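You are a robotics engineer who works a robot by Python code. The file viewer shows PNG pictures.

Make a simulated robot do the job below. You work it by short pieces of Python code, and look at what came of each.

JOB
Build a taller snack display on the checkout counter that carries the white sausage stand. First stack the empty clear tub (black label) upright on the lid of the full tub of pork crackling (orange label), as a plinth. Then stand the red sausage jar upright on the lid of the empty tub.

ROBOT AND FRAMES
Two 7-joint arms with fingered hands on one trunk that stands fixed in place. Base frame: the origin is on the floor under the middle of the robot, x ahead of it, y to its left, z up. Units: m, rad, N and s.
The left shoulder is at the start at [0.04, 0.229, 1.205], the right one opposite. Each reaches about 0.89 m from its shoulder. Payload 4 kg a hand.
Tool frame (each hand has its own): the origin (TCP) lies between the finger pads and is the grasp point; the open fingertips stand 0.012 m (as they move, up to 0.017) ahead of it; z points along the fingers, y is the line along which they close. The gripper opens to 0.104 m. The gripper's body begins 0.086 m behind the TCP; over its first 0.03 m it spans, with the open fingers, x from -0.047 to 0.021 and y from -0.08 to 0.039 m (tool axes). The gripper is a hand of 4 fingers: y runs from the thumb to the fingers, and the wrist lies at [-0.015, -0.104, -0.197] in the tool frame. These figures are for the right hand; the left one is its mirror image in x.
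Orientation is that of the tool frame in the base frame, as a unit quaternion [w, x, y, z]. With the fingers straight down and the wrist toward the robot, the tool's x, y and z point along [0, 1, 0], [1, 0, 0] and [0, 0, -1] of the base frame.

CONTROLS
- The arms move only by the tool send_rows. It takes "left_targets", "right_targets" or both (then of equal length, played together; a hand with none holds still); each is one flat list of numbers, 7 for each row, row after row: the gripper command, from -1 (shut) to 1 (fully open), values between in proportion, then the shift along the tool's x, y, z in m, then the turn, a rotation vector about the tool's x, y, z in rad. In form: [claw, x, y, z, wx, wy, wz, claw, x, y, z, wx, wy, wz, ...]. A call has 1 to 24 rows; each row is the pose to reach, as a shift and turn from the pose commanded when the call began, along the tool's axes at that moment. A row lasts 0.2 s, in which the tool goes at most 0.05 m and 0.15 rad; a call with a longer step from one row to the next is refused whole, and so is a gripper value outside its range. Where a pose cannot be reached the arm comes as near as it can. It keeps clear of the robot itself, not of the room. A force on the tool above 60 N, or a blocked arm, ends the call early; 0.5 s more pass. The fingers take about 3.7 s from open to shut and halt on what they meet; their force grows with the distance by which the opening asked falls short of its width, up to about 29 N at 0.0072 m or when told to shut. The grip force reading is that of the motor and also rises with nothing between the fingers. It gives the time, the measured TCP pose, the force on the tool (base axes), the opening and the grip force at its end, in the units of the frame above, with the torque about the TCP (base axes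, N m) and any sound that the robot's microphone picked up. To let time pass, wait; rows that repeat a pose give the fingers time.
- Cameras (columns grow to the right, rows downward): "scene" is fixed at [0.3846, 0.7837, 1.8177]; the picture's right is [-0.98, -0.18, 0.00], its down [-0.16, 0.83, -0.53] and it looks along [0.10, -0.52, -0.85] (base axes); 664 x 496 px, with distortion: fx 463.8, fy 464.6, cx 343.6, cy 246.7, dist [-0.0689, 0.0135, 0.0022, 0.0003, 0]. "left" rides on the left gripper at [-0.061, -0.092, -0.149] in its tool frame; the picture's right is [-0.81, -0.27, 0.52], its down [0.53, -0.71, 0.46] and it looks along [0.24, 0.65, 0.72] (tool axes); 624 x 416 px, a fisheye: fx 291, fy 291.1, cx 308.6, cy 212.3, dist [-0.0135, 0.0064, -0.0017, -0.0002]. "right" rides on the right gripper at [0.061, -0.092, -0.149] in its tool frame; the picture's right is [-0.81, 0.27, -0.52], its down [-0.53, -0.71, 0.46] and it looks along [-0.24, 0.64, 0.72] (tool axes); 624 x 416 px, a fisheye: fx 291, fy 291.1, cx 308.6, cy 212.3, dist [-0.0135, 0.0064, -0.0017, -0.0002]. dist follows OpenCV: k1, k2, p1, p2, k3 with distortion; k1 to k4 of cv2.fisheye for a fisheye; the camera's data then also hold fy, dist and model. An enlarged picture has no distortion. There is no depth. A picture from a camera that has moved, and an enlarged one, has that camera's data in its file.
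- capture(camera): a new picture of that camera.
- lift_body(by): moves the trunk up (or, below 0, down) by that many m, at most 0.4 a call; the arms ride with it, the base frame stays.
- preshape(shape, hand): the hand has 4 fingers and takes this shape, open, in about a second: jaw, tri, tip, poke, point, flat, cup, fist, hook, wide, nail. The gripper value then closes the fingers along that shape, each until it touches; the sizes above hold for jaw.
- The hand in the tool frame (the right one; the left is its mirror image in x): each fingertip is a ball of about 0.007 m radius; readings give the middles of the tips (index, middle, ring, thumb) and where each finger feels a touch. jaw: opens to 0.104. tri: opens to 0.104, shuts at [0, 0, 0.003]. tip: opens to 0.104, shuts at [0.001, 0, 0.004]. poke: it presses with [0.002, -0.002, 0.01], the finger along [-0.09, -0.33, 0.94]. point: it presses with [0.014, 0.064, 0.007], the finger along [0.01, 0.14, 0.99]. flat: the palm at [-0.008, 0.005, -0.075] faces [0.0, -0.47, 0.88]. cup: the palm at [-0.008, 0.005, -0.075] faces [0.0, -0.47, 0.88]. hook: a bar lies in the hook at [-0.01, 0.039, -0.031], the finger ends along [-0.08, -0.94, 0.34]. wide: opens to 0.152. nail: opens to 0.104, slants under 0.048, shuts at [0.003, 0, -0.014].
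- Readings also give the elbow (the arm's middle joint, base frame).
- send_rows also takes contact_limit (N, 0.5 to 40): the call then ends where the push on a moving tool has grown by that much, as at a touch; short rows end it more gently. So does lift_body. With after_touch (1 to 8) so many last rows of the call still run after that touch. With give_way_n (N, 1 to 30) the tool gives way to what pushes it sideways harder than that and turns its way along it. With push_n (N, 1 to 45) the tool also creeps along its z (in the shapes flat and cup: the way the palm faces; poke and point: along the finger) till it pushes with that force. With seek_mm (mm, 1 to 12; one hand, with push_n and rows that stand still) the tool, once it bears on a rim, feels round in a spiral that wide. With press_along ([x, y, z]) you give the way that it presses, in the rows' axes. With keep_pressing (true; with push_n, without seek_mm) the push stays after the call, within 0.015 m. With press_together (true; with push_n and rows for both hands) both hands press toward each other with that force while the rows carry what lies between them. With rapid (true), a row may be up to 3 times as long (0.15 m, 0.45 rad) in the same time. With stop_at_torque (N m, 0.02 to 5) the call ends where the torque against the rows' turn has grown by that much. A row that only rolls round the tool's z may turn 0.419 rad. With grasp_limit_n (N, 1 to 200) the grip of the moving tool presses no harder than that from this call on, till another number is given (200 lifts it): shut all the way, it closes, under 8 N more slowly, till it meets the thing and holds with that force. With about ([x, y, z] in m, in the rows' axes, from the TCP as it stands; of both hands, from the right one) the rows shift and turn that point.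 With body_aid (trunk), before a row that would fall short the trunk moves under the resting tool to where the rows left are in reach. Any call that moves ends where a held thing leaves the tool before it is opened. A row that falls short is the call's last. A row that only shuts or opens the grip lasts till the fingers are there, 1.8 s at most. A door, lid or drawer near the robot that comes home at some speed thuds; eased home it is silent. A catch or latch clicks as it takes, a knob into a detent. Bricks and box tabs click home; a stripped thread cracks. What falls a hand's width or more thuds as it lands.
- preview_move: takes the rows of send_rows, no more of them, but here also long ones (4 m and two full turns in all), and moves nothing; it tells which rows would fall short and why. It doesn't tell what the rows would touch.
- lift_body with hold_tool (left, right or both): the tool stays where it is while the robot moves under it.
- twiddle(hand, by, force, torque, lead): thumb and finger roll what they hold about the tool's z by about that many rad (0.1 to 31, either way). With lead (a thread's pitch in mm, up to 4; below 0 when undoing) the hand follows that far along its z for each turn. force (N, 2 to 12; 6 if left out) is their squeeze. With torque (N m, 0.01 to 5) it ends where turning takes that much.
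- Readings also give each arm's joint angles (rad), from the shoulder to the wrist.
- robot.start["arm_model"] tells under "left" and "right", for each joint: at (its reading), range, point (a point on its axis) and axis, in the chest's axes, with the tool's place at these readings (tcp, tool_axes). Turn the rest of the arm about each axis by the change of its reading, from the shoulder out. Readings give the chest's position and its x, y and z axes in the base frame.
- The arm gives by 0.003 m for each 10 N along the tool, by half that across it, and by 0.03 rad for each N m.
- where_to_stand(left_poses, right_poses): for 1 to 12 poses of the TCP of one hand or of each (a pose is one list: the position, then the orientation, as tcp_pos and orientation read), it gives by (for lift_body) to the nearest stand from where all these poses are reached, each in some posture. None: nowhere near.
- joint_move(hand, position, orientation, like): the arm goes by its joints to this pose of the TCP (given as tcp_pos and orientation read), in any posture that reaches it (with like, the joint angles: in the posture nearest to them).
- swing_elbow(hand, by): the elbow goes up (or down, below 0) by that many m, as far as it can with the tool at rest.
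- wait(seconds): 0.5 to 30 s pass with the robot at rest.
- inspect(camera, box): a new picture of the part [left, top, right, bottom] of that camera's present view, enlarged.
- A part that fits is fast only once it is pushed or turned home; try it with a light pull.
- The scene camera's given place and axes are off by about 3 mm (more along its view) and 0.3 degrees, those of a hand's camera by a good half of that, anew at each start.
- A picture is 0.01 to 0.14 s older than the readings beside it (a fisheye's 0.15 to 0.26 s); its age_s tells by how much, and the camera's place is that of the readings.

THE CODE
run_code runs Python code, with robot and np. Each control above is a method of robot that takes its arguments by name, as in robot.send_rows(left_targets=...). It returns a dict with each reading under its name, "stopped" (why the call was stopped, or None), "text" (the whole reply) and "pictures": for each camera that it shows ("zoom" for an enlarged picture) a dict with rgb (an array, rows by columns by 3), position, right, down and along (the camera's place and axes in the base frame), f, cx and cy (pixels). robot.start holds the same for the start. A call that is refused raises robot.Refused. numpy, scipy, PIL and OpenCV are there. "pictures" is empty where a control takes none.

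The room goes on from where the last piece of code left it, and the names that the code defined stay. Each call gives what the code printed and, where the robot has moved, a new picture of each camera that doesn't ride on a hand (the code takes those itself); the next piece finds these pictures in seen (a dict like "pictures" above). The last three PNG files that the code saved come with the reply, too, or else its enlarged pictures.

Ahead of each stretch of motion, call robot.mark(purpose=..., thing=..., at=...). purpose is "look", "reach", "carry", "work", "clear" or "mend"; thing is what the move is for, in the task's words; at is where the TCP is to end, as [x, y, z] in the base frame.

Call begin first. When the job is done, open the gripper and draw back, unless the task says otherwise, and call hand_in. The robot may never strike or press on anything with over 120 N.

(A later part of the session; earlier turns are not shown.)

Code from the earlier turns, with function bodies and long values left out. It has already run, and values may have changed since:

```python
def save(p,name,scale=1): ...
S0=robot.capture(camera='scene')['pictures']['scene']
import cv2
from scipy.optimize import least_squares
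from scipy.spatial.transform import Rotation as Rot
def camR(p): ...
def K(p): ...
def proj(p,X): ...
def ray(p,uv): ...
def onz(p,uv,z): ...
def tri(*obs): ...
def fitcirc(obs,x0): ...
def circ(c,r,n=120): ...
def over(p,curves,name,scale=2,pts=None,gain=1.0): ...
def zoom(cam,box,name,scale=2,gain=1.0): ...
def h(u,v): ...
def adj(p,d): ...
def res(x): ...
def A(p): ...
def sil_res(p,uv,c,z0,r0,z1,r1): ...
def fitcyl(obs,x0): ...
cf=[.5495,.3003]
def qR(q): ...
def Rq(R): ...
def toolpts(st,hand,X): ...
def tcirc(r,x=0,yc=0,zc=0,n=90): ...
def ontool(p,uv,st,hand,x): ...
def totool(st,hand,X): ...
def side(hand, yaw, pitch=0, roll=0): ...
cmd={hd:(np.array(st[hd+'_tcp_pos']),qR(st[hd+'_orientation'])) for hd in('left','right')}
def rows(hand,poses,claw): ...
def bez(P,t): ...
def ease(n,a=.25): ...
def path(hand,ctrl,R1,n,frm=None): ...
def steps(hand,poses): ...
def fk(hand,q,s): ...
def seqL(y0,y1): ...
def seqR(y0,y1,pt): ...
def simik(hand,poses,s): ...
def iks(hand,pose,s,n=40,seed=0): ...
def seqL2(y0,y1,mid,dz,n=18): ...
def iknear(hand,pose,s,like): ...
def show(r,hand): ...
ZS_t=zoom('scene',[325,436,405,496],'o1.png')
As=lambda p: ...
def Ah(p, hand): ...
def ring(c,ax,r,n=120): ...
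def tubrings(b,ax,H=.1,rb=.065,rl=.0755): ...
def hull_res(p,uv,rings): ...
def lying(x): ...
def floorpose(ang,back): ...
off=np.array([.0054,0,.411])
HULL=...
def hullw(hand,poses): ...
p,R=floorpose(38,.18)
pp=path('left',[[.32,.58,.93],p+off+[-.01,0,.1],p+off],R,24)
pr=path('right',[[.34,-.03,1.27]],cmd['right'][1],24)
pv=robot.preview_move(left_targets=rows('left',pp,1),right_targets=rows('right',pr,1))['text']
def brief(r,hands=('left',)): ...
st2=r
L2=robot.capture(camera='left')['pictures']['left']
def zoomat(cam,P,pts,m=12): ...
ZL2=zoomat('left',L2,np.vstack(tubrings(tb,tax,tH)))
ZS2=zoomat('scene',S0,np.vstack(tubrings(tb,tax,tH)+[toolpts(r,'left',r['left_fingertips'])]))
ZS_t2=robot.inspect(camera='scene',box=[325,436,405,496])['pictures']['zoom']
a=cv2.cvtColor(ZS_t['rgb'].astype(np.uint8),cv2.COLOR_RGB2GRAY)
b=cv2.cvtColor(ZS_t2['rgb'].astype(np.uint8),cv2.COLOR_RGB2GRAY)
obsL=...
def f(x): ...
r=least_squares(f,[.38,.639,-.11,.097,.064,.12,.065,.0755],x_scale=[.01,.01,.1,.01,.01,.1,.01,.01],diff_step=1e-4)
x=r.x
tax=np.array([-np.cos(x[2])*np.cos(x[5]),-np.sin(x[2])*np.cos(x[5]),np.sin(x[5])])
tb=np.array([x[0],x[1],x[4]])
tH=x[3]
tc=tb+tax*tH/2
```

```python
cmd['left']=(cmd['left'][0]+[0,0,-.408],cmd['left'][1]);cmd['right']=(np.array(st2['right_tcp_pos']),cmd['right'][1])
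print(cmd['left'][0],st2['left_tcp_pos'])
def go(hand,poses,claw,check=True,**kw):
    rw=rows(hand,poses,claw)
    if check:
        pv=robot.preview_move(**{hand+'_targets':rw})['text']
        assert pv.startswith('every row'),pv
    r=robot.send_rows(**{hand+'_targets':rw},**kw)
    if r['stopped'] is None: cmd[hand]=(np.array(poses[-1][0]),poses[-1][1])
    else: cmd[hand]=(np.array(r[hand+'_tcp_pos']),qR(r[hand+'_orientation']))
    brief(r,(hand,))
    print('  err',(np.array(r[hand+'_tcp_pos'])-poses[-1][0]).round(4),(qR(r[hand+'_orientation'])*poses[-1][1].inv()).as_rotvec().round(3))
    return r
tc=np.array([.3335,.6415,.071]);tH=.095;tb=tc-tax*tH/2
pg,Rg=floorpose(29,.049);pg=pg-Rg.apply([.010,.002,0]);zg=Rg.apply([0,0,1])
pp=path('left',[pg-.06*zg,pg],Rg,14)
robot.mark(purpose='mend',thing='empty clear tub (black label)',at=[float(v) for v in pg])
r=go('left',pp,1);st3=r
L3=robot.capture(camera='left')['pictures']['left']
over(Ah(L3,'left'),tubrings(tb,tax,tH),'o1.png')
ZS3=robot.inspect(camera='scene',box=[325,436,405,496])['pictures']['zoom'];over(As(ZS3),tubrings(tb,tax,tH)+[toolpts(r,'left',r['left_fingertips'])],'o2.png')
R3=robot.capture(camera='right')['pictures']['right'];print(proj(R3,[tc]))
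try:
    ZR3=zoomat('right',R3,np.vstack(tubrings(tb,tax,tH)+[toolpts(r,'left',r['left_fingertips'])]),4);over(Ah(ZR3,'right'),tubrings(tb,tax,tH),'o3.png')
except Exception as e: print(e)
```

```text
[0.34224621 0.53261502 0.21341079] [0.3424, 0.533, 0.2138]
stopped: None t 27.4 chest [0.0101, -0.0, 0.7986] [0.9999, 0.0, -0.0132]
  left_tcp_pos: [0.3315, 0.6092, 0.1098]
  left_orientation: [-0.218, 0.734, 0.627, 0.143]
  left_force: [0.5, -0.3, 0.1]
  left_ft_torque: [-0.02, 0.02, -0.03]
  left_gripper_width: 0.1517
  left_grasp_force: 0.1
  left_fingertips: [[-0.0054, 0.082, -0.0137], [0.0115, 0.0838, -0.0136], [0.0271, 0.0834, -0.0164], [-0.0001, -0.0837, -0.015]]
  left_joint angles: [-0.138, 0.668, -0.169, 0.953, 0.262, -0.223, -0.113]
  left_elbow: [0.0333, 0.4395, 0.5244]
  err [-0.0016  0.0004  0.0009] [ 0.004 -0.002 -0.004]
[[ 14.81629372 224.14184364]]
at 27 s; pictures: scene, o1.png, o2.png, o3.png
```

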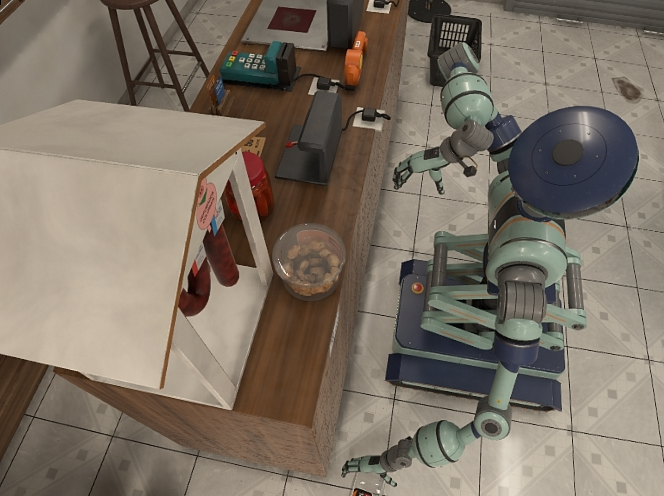

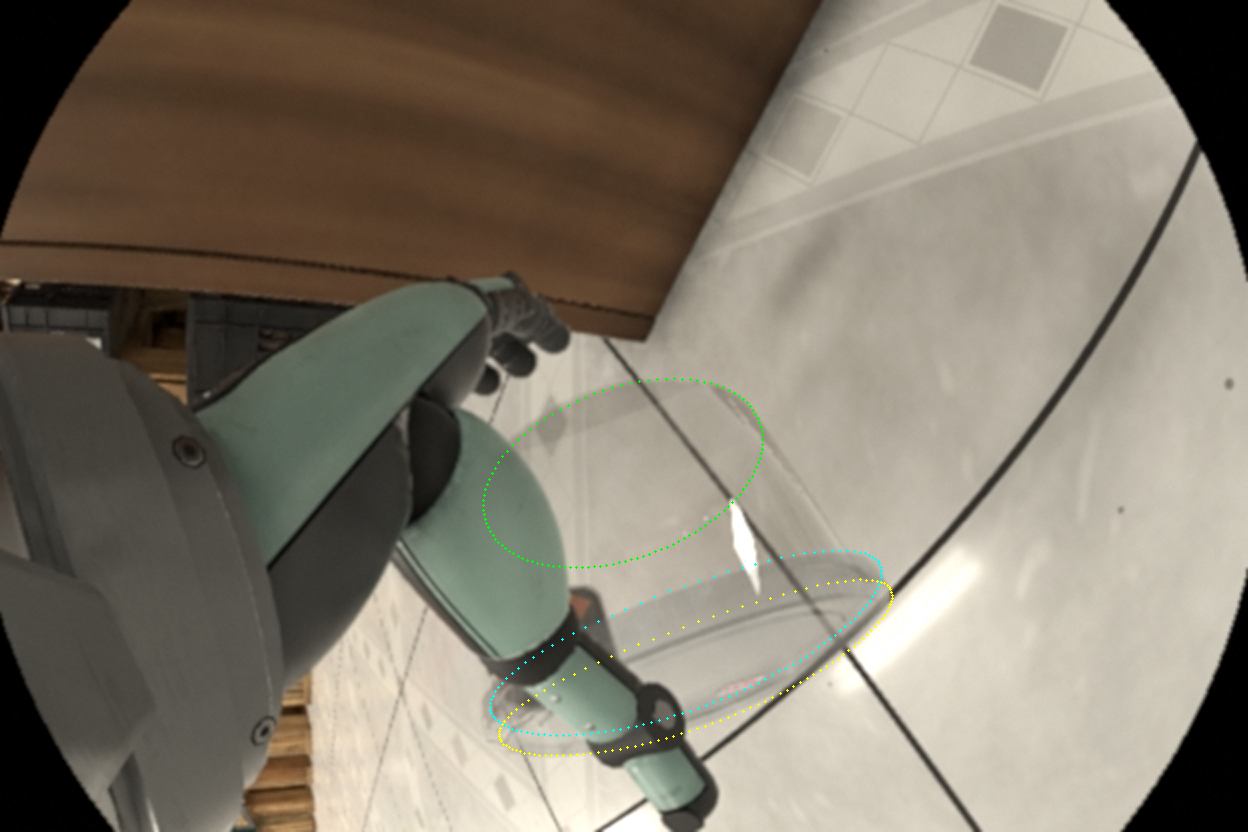

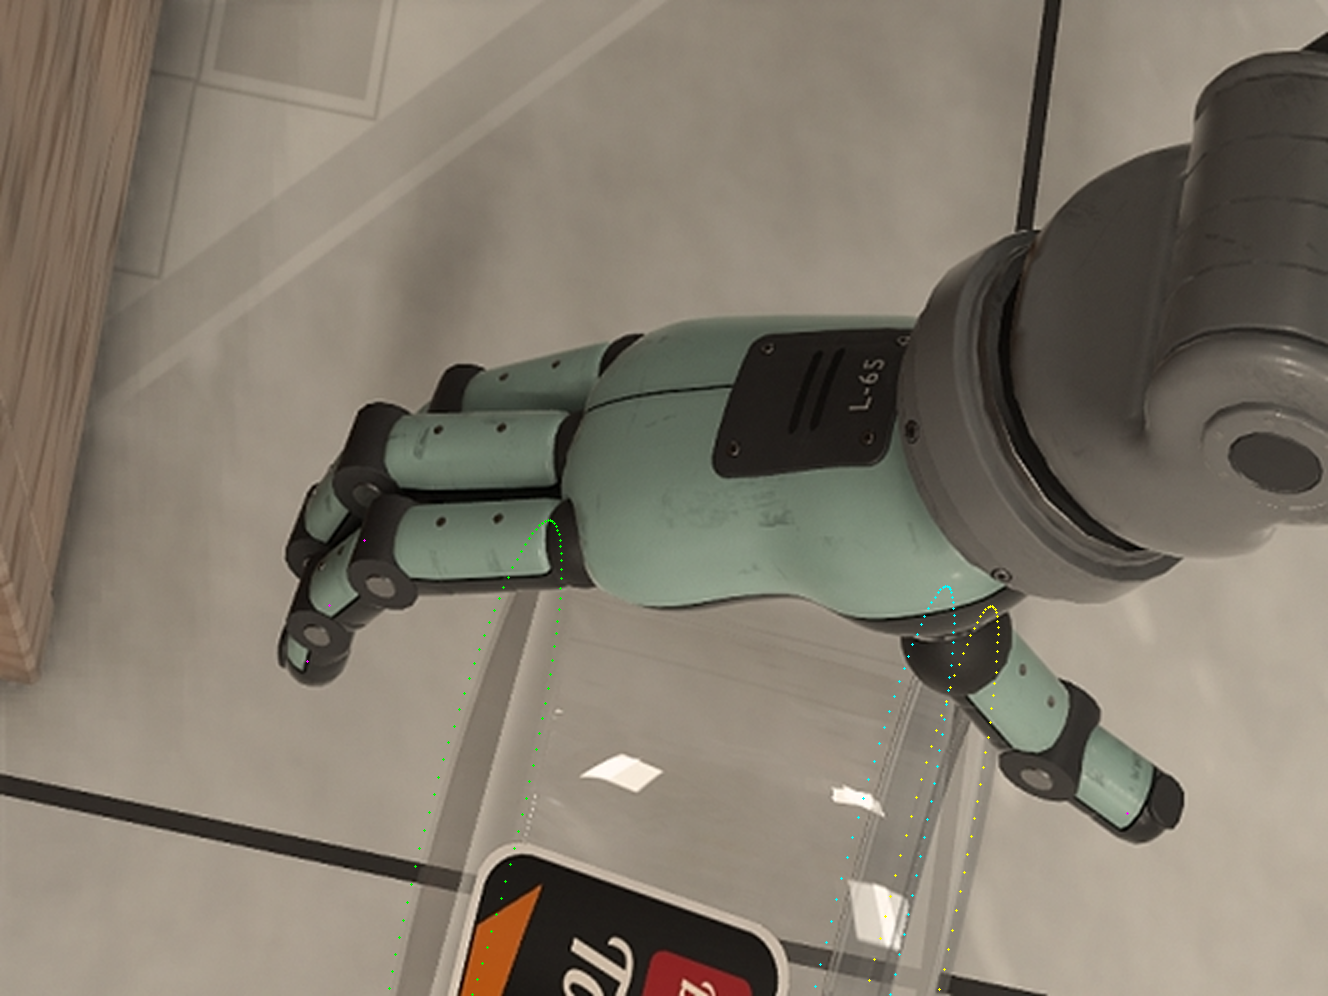

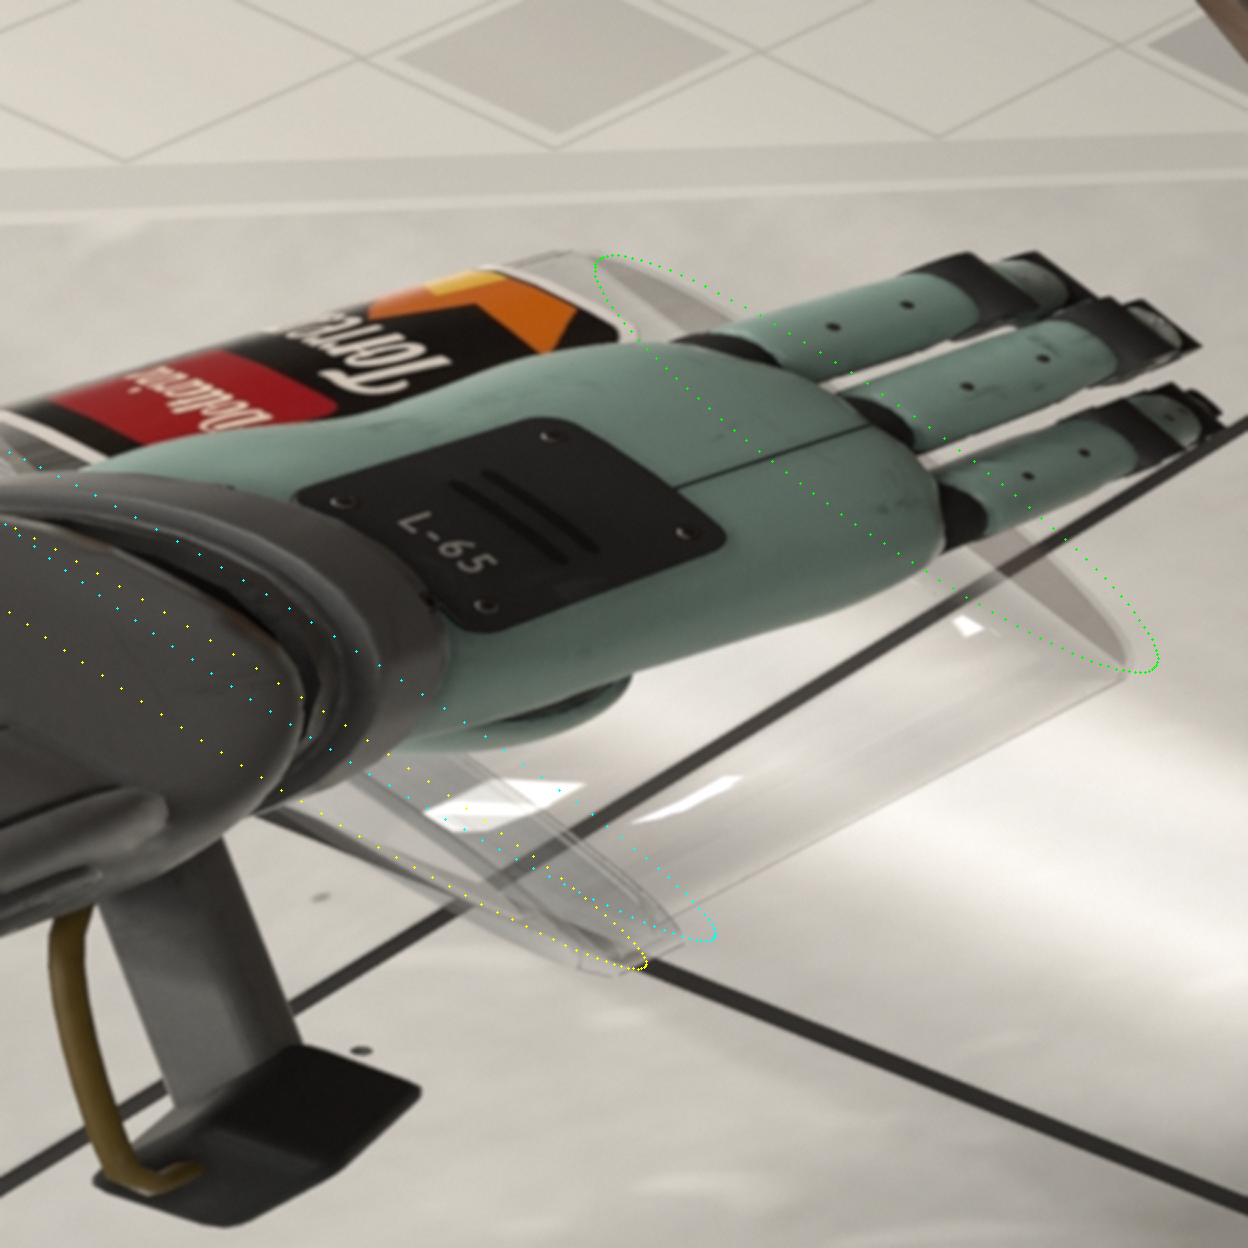

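```python
cw=lambda w:2*w/.152-1
r=go('left',[cmd['left']],cw(.114),check=False,grasp_limit_n=7);st3=r
L3=robot.capture(camera='left')['pictures']['left']
over(Ah(L3,'left'),tubrings(tb,tax,tH),'o1.png')
ZS3=robot.inspect(camera='scene',box=[325,436,405,496])['pictures']['zoom'];over(As(ZS3),tubrings(tb,tax,tH)+[toolpts(r,'left',r['left_fingertips'])],'o2.png')
T=toolpts(r,'left',r['left_fingertips'])-tb;print('axial',(T@tax).round(4),'radial',np.linalg.norm(T-np.outer(T@tax,tax),axis=1).round(4))
```

```text
stopped: None t 29.1 chest [0.0101, -0.0, 0.7986] [0.9999, 0.0, -0.0132]
  left_tcp_pos: [0.3317, 0.6085, 0.1101]
  left_orientation: [-0.218, 0.734, 0.627, 0.143]
  left_force: [-0.6, 0.7, -0.2]
  left_mean force: [0.04, -0.04, -0.03]
  left_ft_torque: [0.02, -0.01, 0.0]
  left_gripper_width: 0.1136
  left_grasp_force: 0.0
  left_fingertips: [[-0.0059, 0.0637, -0.0006], [0.0117, 0.0647, 0.0015], [0.0275, 0.0652, -0.0034], [-0.0001, -0.0655, -0.0008]]
  left_joint angles: [-0.14, 0.668, -0.166, 0.955, 0.26, -0.225, -0.112]
  left_elbow: [0.0328, 0.4359, 0.5252]
  err [-0.0014 -0.0003  0.0012] [ 0.004 -0.002 -0.004]
axial [-0.0127 -0.0137 -0.0142  0.1165] radial [0.0533 0.0489 0.0566 0.0517]
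at 29 s; pictures: scene, o1.png, o2.png
```

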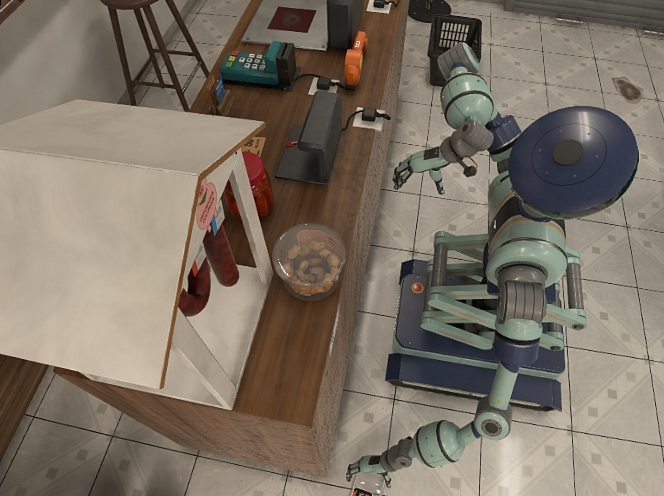

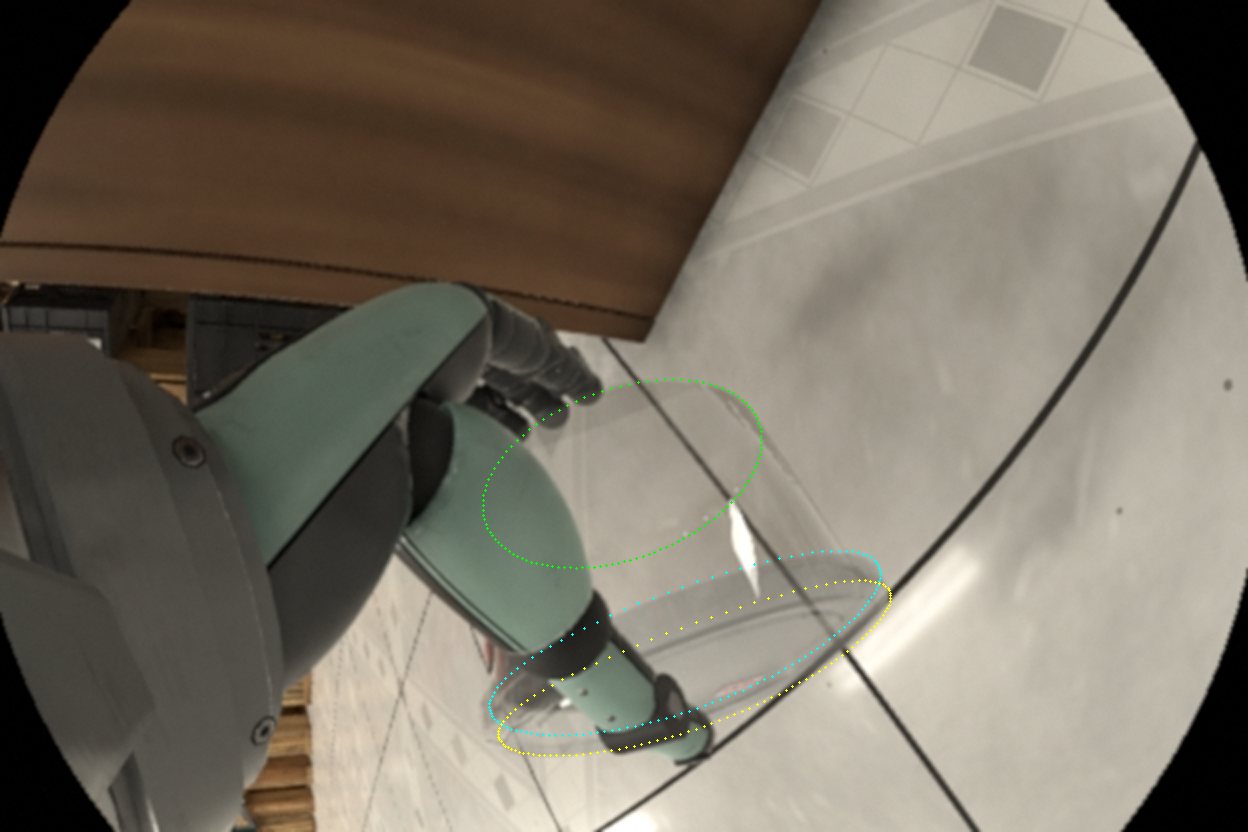

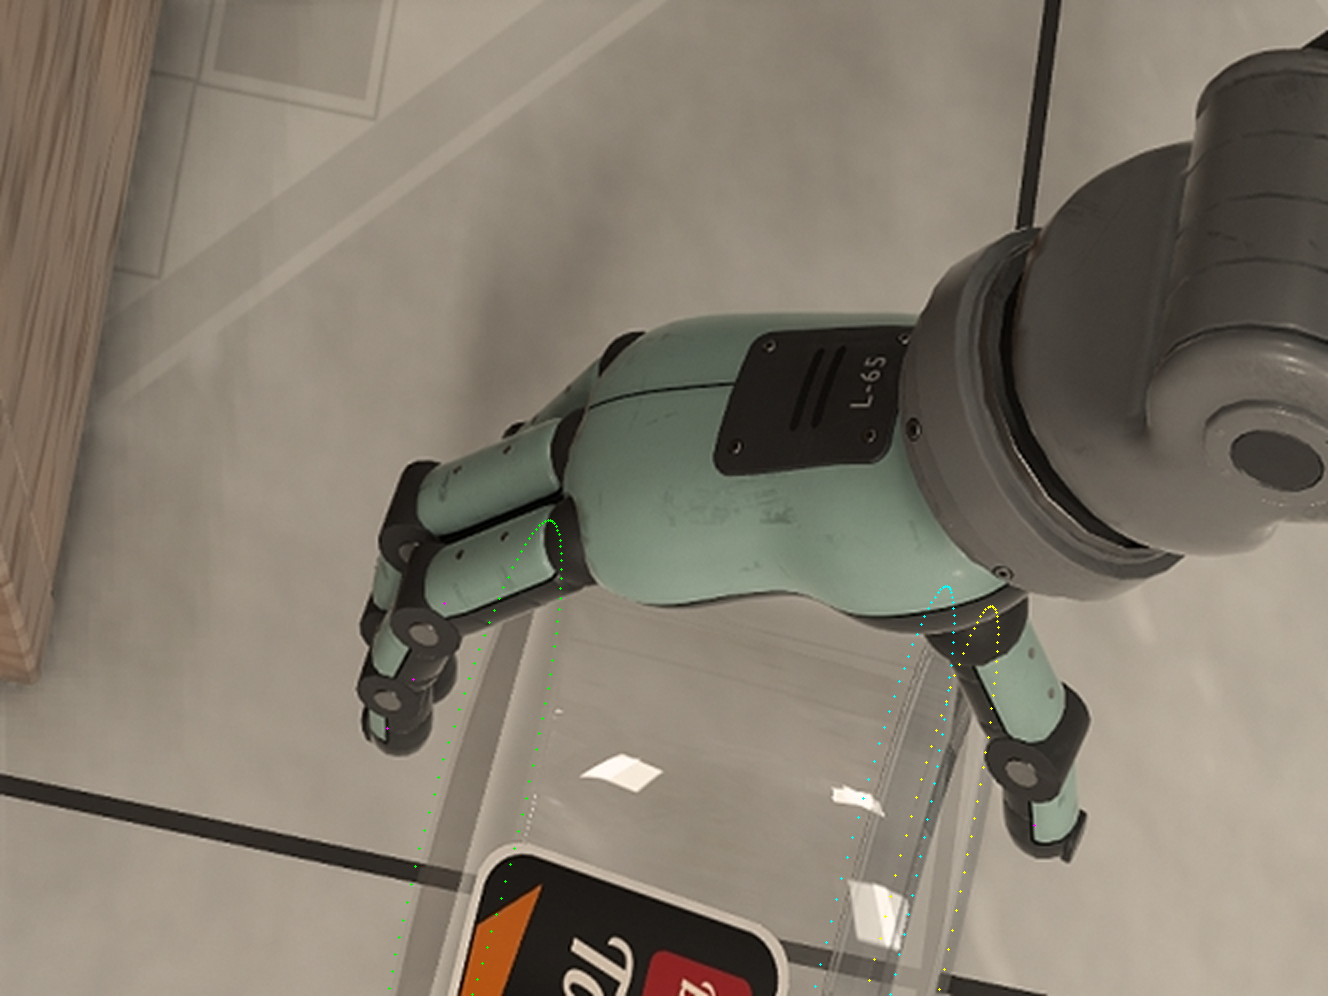

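```python
r=go('left',[cmd['left']]*2,-1,check=False,grasp_limit_n=7.5);st3=r
L3=robot.capture(camera='left')['pictures']['left']
over(Ah(L3,'left'),tubrings(tb,tax,tH),'o1.png')
ZS3=robot.inspect(camera='scene',box=[325,436,405,496])['pictures']['zoom'];over(As(ZS3),tubrings(tb,tax,tH)+[toolpts(r,'left',r['left_fingertips'])],'o2.png')
BOXL=[225,170,465,400]
ZL3=robot.inspect(camera='left',box=BOXL)['pictures']['zoom'];over(Ah(ZL3,'left'),tubrings(tb,tax,tH),'o3.png')
T=toolpts(r,'left',r['left_fingertips'])-tb;print('axial',(T@tax).round(4),'radial',np.linalg.norm(T-np.outer(T@tax,tax),axis=1).round(4))
```

```text
stopped: None t 34.5 chest [0.01, -0.0001, 0.7986] [0.9999, 0.0, -0.0131]
  left_tcp_pos: [0.3325, 0.6082, 0.1099]
  left_orientation: [-0.216, 0.733, 0.629, 0.143]
  left_force: [1.4, -0.5, 1.8]
  left_mean force: [-0.1, -0.41, 1.77]
  left_ft_torque: [0.0, -0.17, -0.01]
  left_gripper_width: 0.0983
  left_grasp_force: 7.5
  left_fingertips: [[-0.0061, 0.0586, 0.0027], [0.0105, 0.056, 0.0047], [0.0271, 0.0562, 0.0015], [0.0004, -0.0593, 0.001]]
  left_touch: [[-0.0066, 0.0511, -0.0071], [0.0114, 0.0516, 0.0042], [0.0272, 0.0505, 0.0013], [0.0005, -0.0471, -0.0215]]
  left_joint angles: [-0.141, 0.667, -0.161, 0.962, 0.258, -0.229, -0.108]
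  left_elbow: [0.0285, 0.4363, 0.5231]
  err [-0.0006 -0.0006  0.001 ] [ 0.001 -0.006 -0.   ]
axial [-0.0084 -0.0058 -0.006   0.1095] radial [0.0504 0.0457 0.0518 0.0498]
at 36 s; pictures: scene, o1.png, o2.png, o3.png
```

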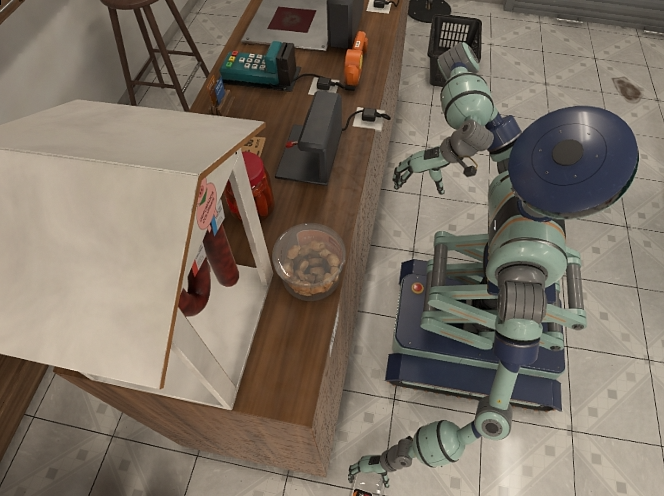

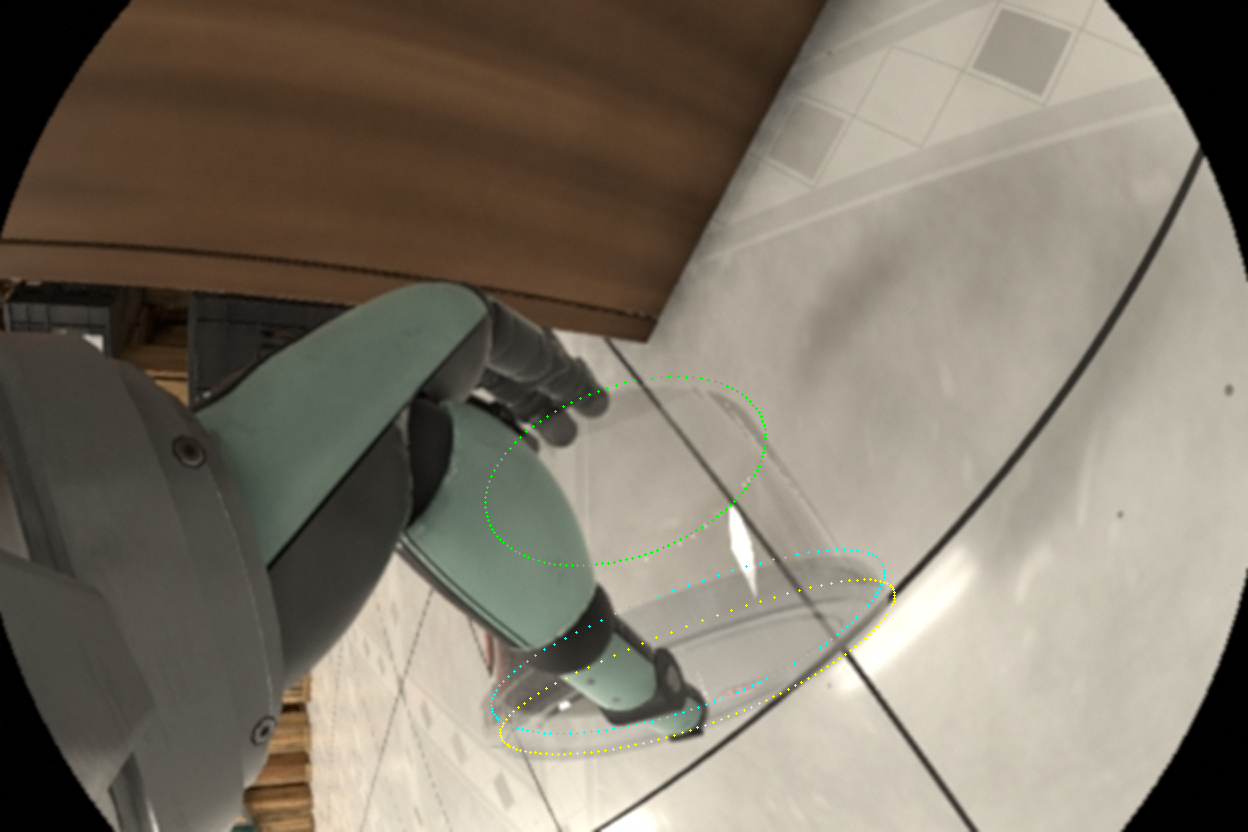

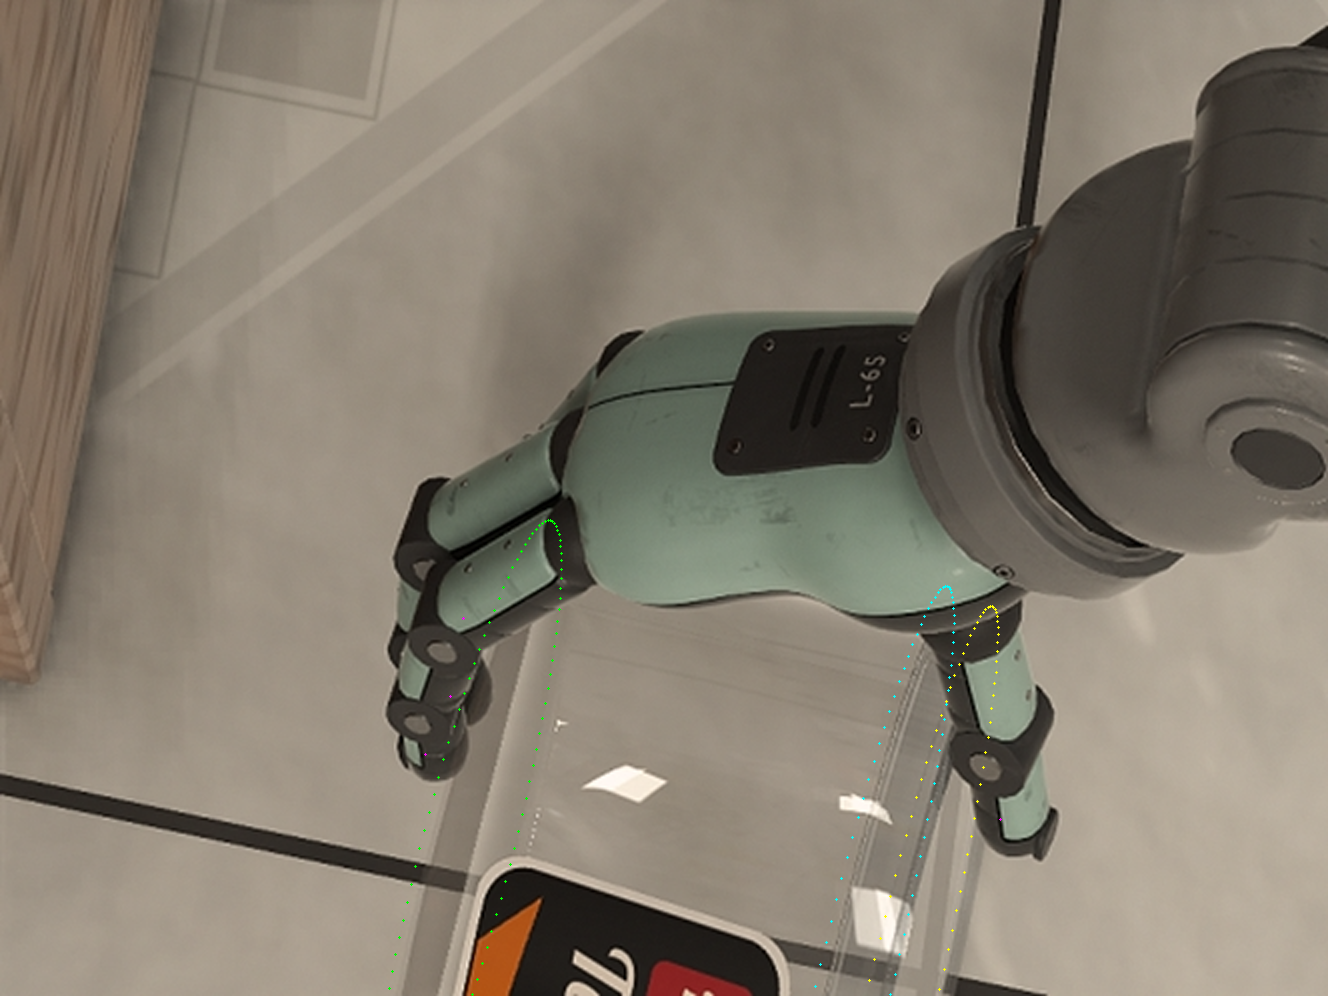

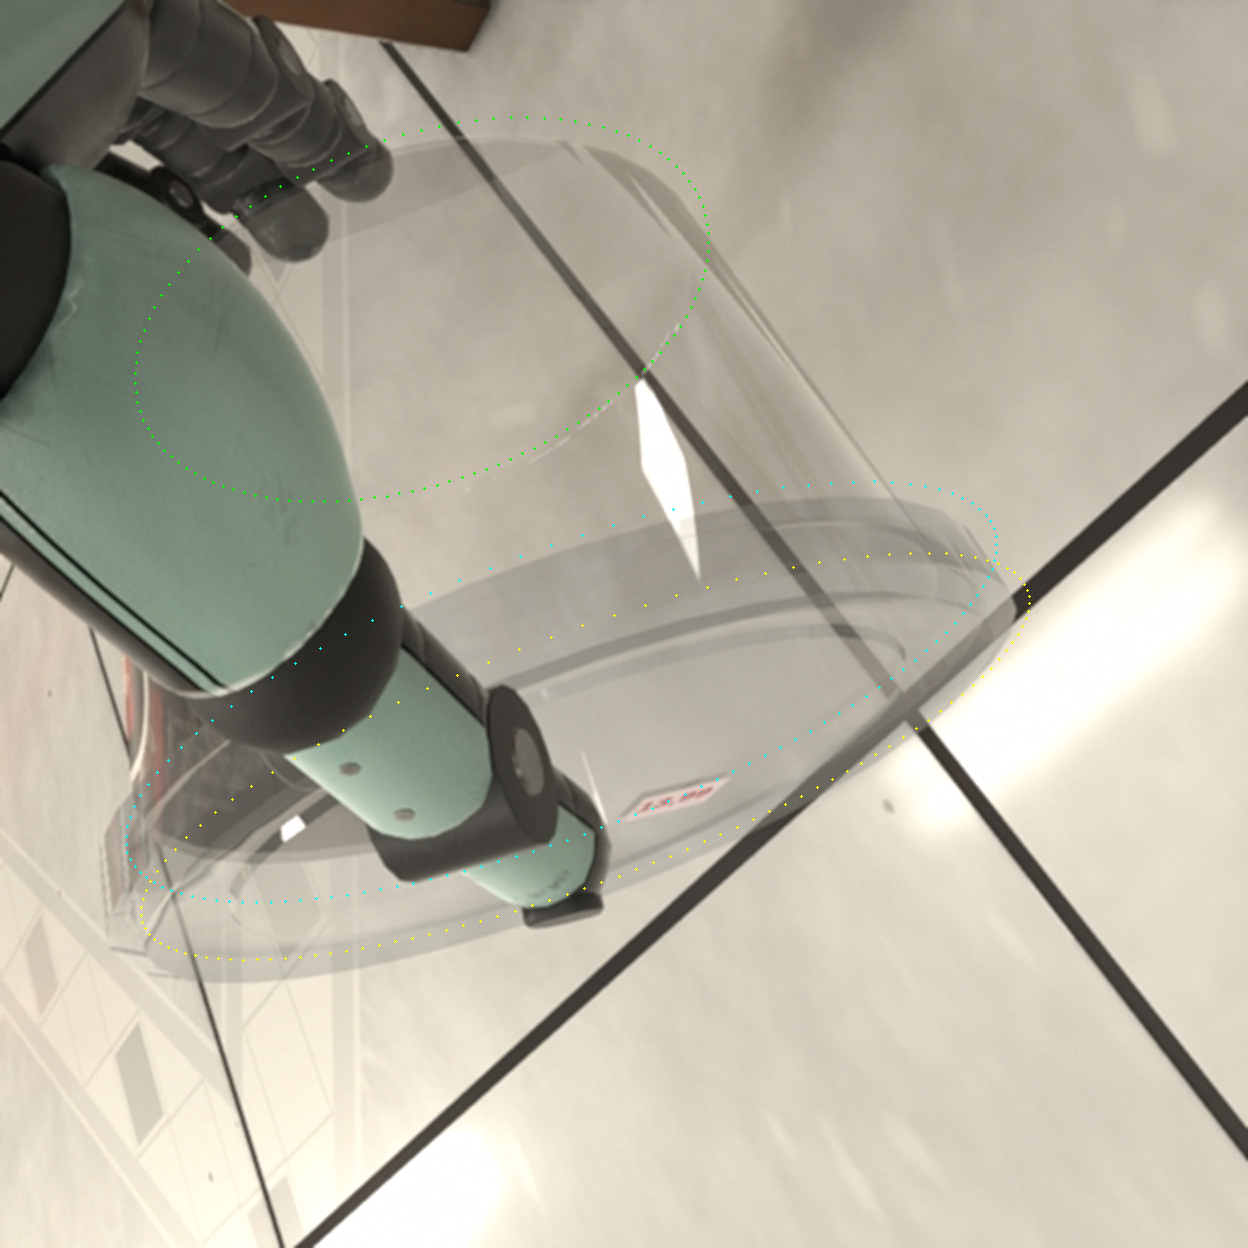

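```python
p0,R0c=cmd['left']
pp=path('left',[p0+[0,0,.02],p0+[-.015,-.04,.03]],R0c,8)
robot.mark(purpose='mend',thing='empty clear tub (black label)',at=[float(v) for v in pp[-1][0]])
r=go('left',pp,-1);st4=r
ZL4=robot.inspect(camera='left',box=BOXL)['pictures']['zoom'];over(ZL4,[],'o3.png')
def shift(a,b,box):
    a=cv2.cvtColor(a['rgb'].astype(np.uint8),cv2.COLOR_RGB2LAB)[...,1];b=cv2.cvtColor(b['rgb'].astype(np.uint8),cv2.COLOR_RGB2LAB)[...,1]
    m=cv2.minMaxLoc(cv2.matchTemplate(b,a[box[1]:box[3],box[0]:box[2]],cv2.TM_CCOEFF_NORMED));return np.array(m[3])-box[:2],round(m[1],2)
print(shift(ZL3,ZL4,[305,382,370,416]))
```

```text
stopped: None t 38.5 chest [0.0101, -0.0, 0.7986] [0.9999, 0.0, -0.0132]
  left_tcp_pos: [0.3175, 0.5671, 0.1406]
  left_orientation: [-0.218, 0.733, 0.629, 0.14]
  left_force: [0.0, 0.1, -1.0]
  left_ft_torque: [-0.03, -0.03, -0.03]
  left_gripper_width: 0.0985
  left_grasp_force: 7.5
  left_fingertips: [[-0.006, 0.0585, 0.0015], [0.0121, 0.0564, 0.0046], [0.0271, 0.0562, 0.0015], [0.0004, -0.0593, 0.001]]
  left_touch: [[-0.006, 0.0507, -0.0083], [0.0107, 0.0506, 0.005], [0.0278, 0.0504, 0.0011], [-0.001, -0.0463, -0.0219]]
  left_joint angles: [-0.326, 0.614, -0.005, 1.286, 0.12, -0.417, -0.044]
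  left_elbow: [-0.0229, 0.4279, 0.5212]
  err [-0.0006 -0.0017  0.0017] [-0.     0.001  0.001]
(array([14, -5]), 0.97)
at 39 s; pictures: scene, o3.png
```

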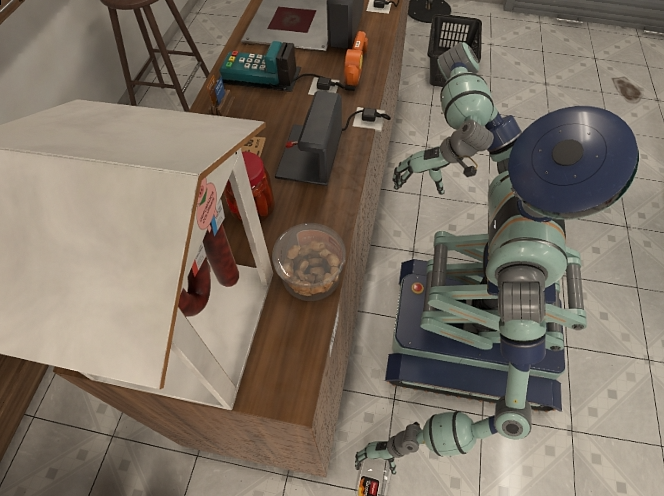

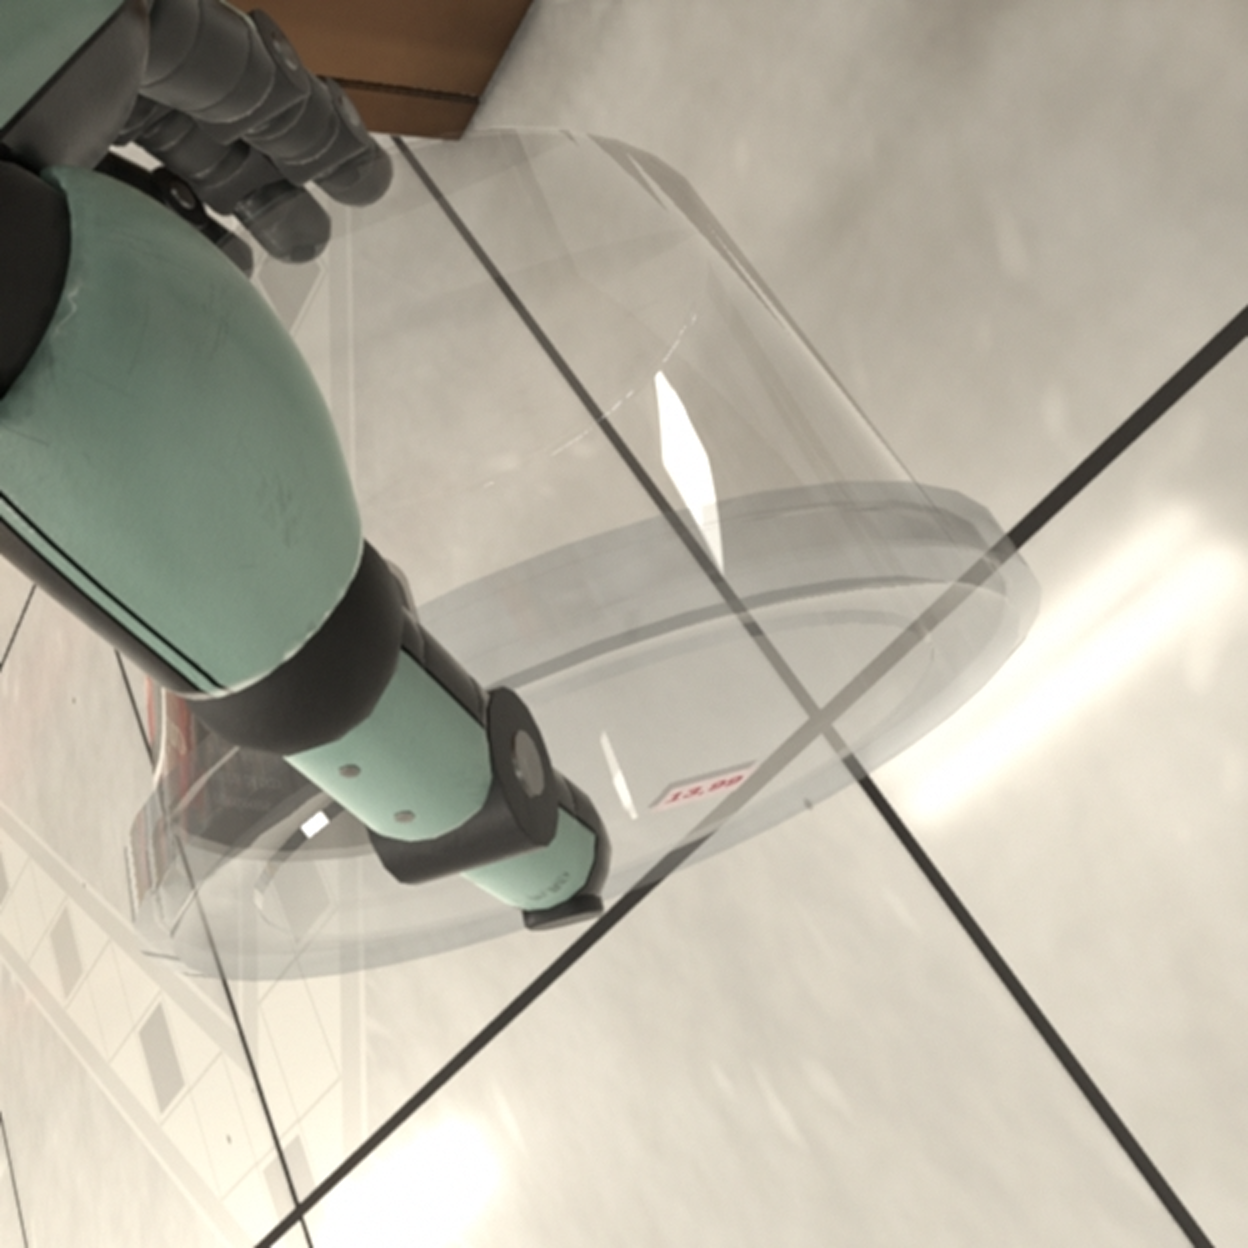

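```python
ZL5=robot.inspect(camera='left',box=BOXL)['pictures']['zoom'];print(shift(ZL4,ZL5,[319,377,384,411]))
def plate(yaw,pitch=0):
    return Rot.from_euler('ZY',[yaw,pitch],degrees=True)*Rot.from_matrix(np.array([[0,-1,0],[0,0,-1],[1,0,0]]).T)
TUB=np.vstack(tubrings([.008,.051,.052],[0,-1,0],.098))[::6]
def clearance(hand,poses,extra=None,dz=0):
    out=[]
    for p,R in poses:
        X=hullw(hand,[(p,R)])[0]
        if extra is not None:X=np.vstack([X,R.apply(extra)+p])
        X=X+[0,0,dz]
        def box(lo,hi):return np.linalg.norm(np.maximum(0,np.maximum(np.array(lo)-X,X-np.array(hi))),axis=1).min()
        ft=np.hypot(np.maximum(0,np.linalg.norm(X[:,:2]-cf,axis=1)-.077),np.maximum(0,X[:,2]-1.0)).min()
        out.append([box([.478,-2,0],[1,.62,.903]),box([.635,.31,.9],[1,.62,1.42]),box([.615,.245,1.285],[1,.685,1.42]),ft])
    return np.array(out).round(3)
for up in(.4,):
  o_=np.array([.0053,0,up])
  for yaw in(-20,-35,-50,-65):
    Rp=plate(yaw);zp=Rp.apply([0,0,1]);pl=np.array(cf+[1.051])-.094*zp
    pre=pl-.03*zp+[0,0,.04]
    pp=path('left',[np.array([.30,.62,.9])-o_,np.array([.33,.60,1.12])-o_,pre-o_],Rp,20)
    ex=[(pl-o_,Rp),(pl-o_-.04*zp,Rp),(pl-o_+.02*zp+[0,0,.03],Rp),(pl-o_-.1*zp+[0,0,.03],Rp)]
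    print(yaw,steps('left',pp),robot.preview_move(left_targets=rows('left',pp+ex,-1))['text'].split('\n')[0][:250],clearance('left',pp,TUB,up).min(0))
    if yaw in(-35,-50):simik('left',pp[1::2]+ex,st4)
```

```text
(array([-2,  4]), 0.98)
-20 (np.float64(0.04781517262988146), 0.19095694692113913) left hand would fall short: row 18, 19, 20, 22, 24 (row 18: joint 4 at its end (1 is at the shoulder); short by 0.027 m and 0.105 rad; the last pose is in reach with the trunk moved by 0.15 m; with body_aid the robot looks for a place from which the  [0.038 0.086 0.161 0.04 ]
-35 (np.float64(0.046859218661834345), 0.20381065652551672) every row is in reach [0.033 0.079 0.158 0.04 ]
[-0.39  0.64  0.01  1.38  0.07 -0.43 -0.07] el [-0.04  0.44  0.53] wr [0.21 0.49 0.35]
[-0.55  0.7   0.09  1.59 -0.04 -0.43 -0.13] el [-0.08  0.45  0.56] wr [0.19 0.49 0.4 ]
[-0.82  0.79  0.26  1.83 -0.18 -0.36 -0.24] el [-0.12  0.48  0.62] wr [0.16 0.5  0.46]
[-1.12  0.85  0.51  2.   -0.29 -0.21 -0.38] el [-0.15  0.5   0.68] wr [0.13 0.52 0.53]
[-1.15  0.7   0.82  2.11 -1.66  0.27  0.65] el [-0.19  0.47  0.68] wr [0.11 0.54 0.6 ]
[-1.1   0.67  1.07  2.17 -1.38  0.6   0.15] el [-0.18  0.46  0.67] wr [0.12 0.56 0.67]
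[-1.08  0.79  1.22  2.22 -1.31  0.8  -0.06] el [-0.16  0.49  0.69] wr [0.15 0.55 0.74]
[-1.06  0.99  1.23  2.27 -1.34  0.86 -0.18] el [-0.1   0.53  0.71] wr [0.2  0.52 0.78]
[-1.06  1.16  1.19  2.27 -1.38  0.85 -0.26] el [-0.06  0.56  0.73] wr [0.25 0.49 0.8 ]
[-1.06  1.24  1.18  2.27 -1.41  0.84 -0.29] el [-0.03  0.56  0.75] wr [0.26 0.47 0.8 ]
[-1.12  1.34  1.05  2.24 -1.51  0.66 -0.23] el [-0.01  0.57  0.76] wr [0.29 0.45 0.76]
[-1.12  1.2   1.1   2.27 -1.43  0.75 -0.38] el [-0.05  0.56  0.74] wr [0.26 0.48 0.76]
[-1.09  1.41  1.11  2.23 -1.51  0.7  -0.14] el [0.02 0.57 0.77] wr [0.31 0.44 0.79]
[-1.08  1.01  1.26  2.28 -1.28  0.98 -0.51] el [-0.1   0.54  0.72] wr [0.21 0.51 0.79]
-50 (np.float64(0.046449422199752975), 0.19211919202324315) every row is in reach [0.056 0.068 0.155 0.031]
[-0.35  0.68  0.    1.37  0.25 -0.53 -0.02] el [-0.03  0.45  0.54] wr [0.23 0.51 0.37]
[-0.42  0.79  0.12  1.53  0.51 -0.76  0.05] el [-0.04  0.48  0.57] wr [0.25 0.53 0.44]
[-0.48  0.89  0.35  1.64  0.84 -1.08  0.18] el [-0.04  0.5   0.6 ] wr [0.26 0.58 0.53]
[-0.46  0.96  0.57  1.64  1.1  -1.41  0.36] el [-0.02  0.52  0.62] wr [0.27 0.63 0.63]
[-0.4   1.05  0.72  1.57  1.32 -1.68  0.64] el [-0.01  0.54  0.65] wr [0.28 0.67 0.71]
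[-0.32  1.12  0.8   1.53  1.54 -1.86  1.02] el [0.01 0.55 0.67] wr [0.28 0.69 0.77]
[-0.25  1.16  0.81  1.59  1.76 -1.86  1.54] el [0.03 0.55 0.68] wr [0.29 0.67 0.82]
[-0.2   1.14  0.73  1.77  1.87 -1.66  2.04] el [0.03 0.55 0.67] wr [0.3  0.61 0.82]
[-0.17  1.1   0.63  1.91  1.85 -1.45  2.36] el [0.03 0.54 0.66] wr [0.31 0.56 0.81]
[-0.16  1.09  0.57  1.96  1.82 -1.36  2.49] el [0.04 0.54 0.65] wr [0.32 0.54 0.8 ]
[-0.11  1.06  0.41  1.97  1.75 -1.26  2.48] el [0.04 0.54 0.64] wr [0.34 0.51 0.76]
[-0.21  1.01  0.58  1.95  1.78 -1.36  2.4 ] el [0.02 0.53 0.63] wr [0.31 0.54 0.76]
[ 0.03  1.1   0.32  1.97  1.74 -1.27  2.57] el [0.07 0.54 0.65] wr [0.35 0.5  0.79]
[-0.2   0.94  0.8   1.9   1.81 -1.6   2.37] el [0.02 0.52 0.61] wr [0.27 0.59 0.79]
-65 (np.float64(0.04665492511818814), 0.17935300229468043) every row is in reach [0.055 0.053 0.144 0.031]
at 42 s; pictures: scene, 131_zoom.png
```

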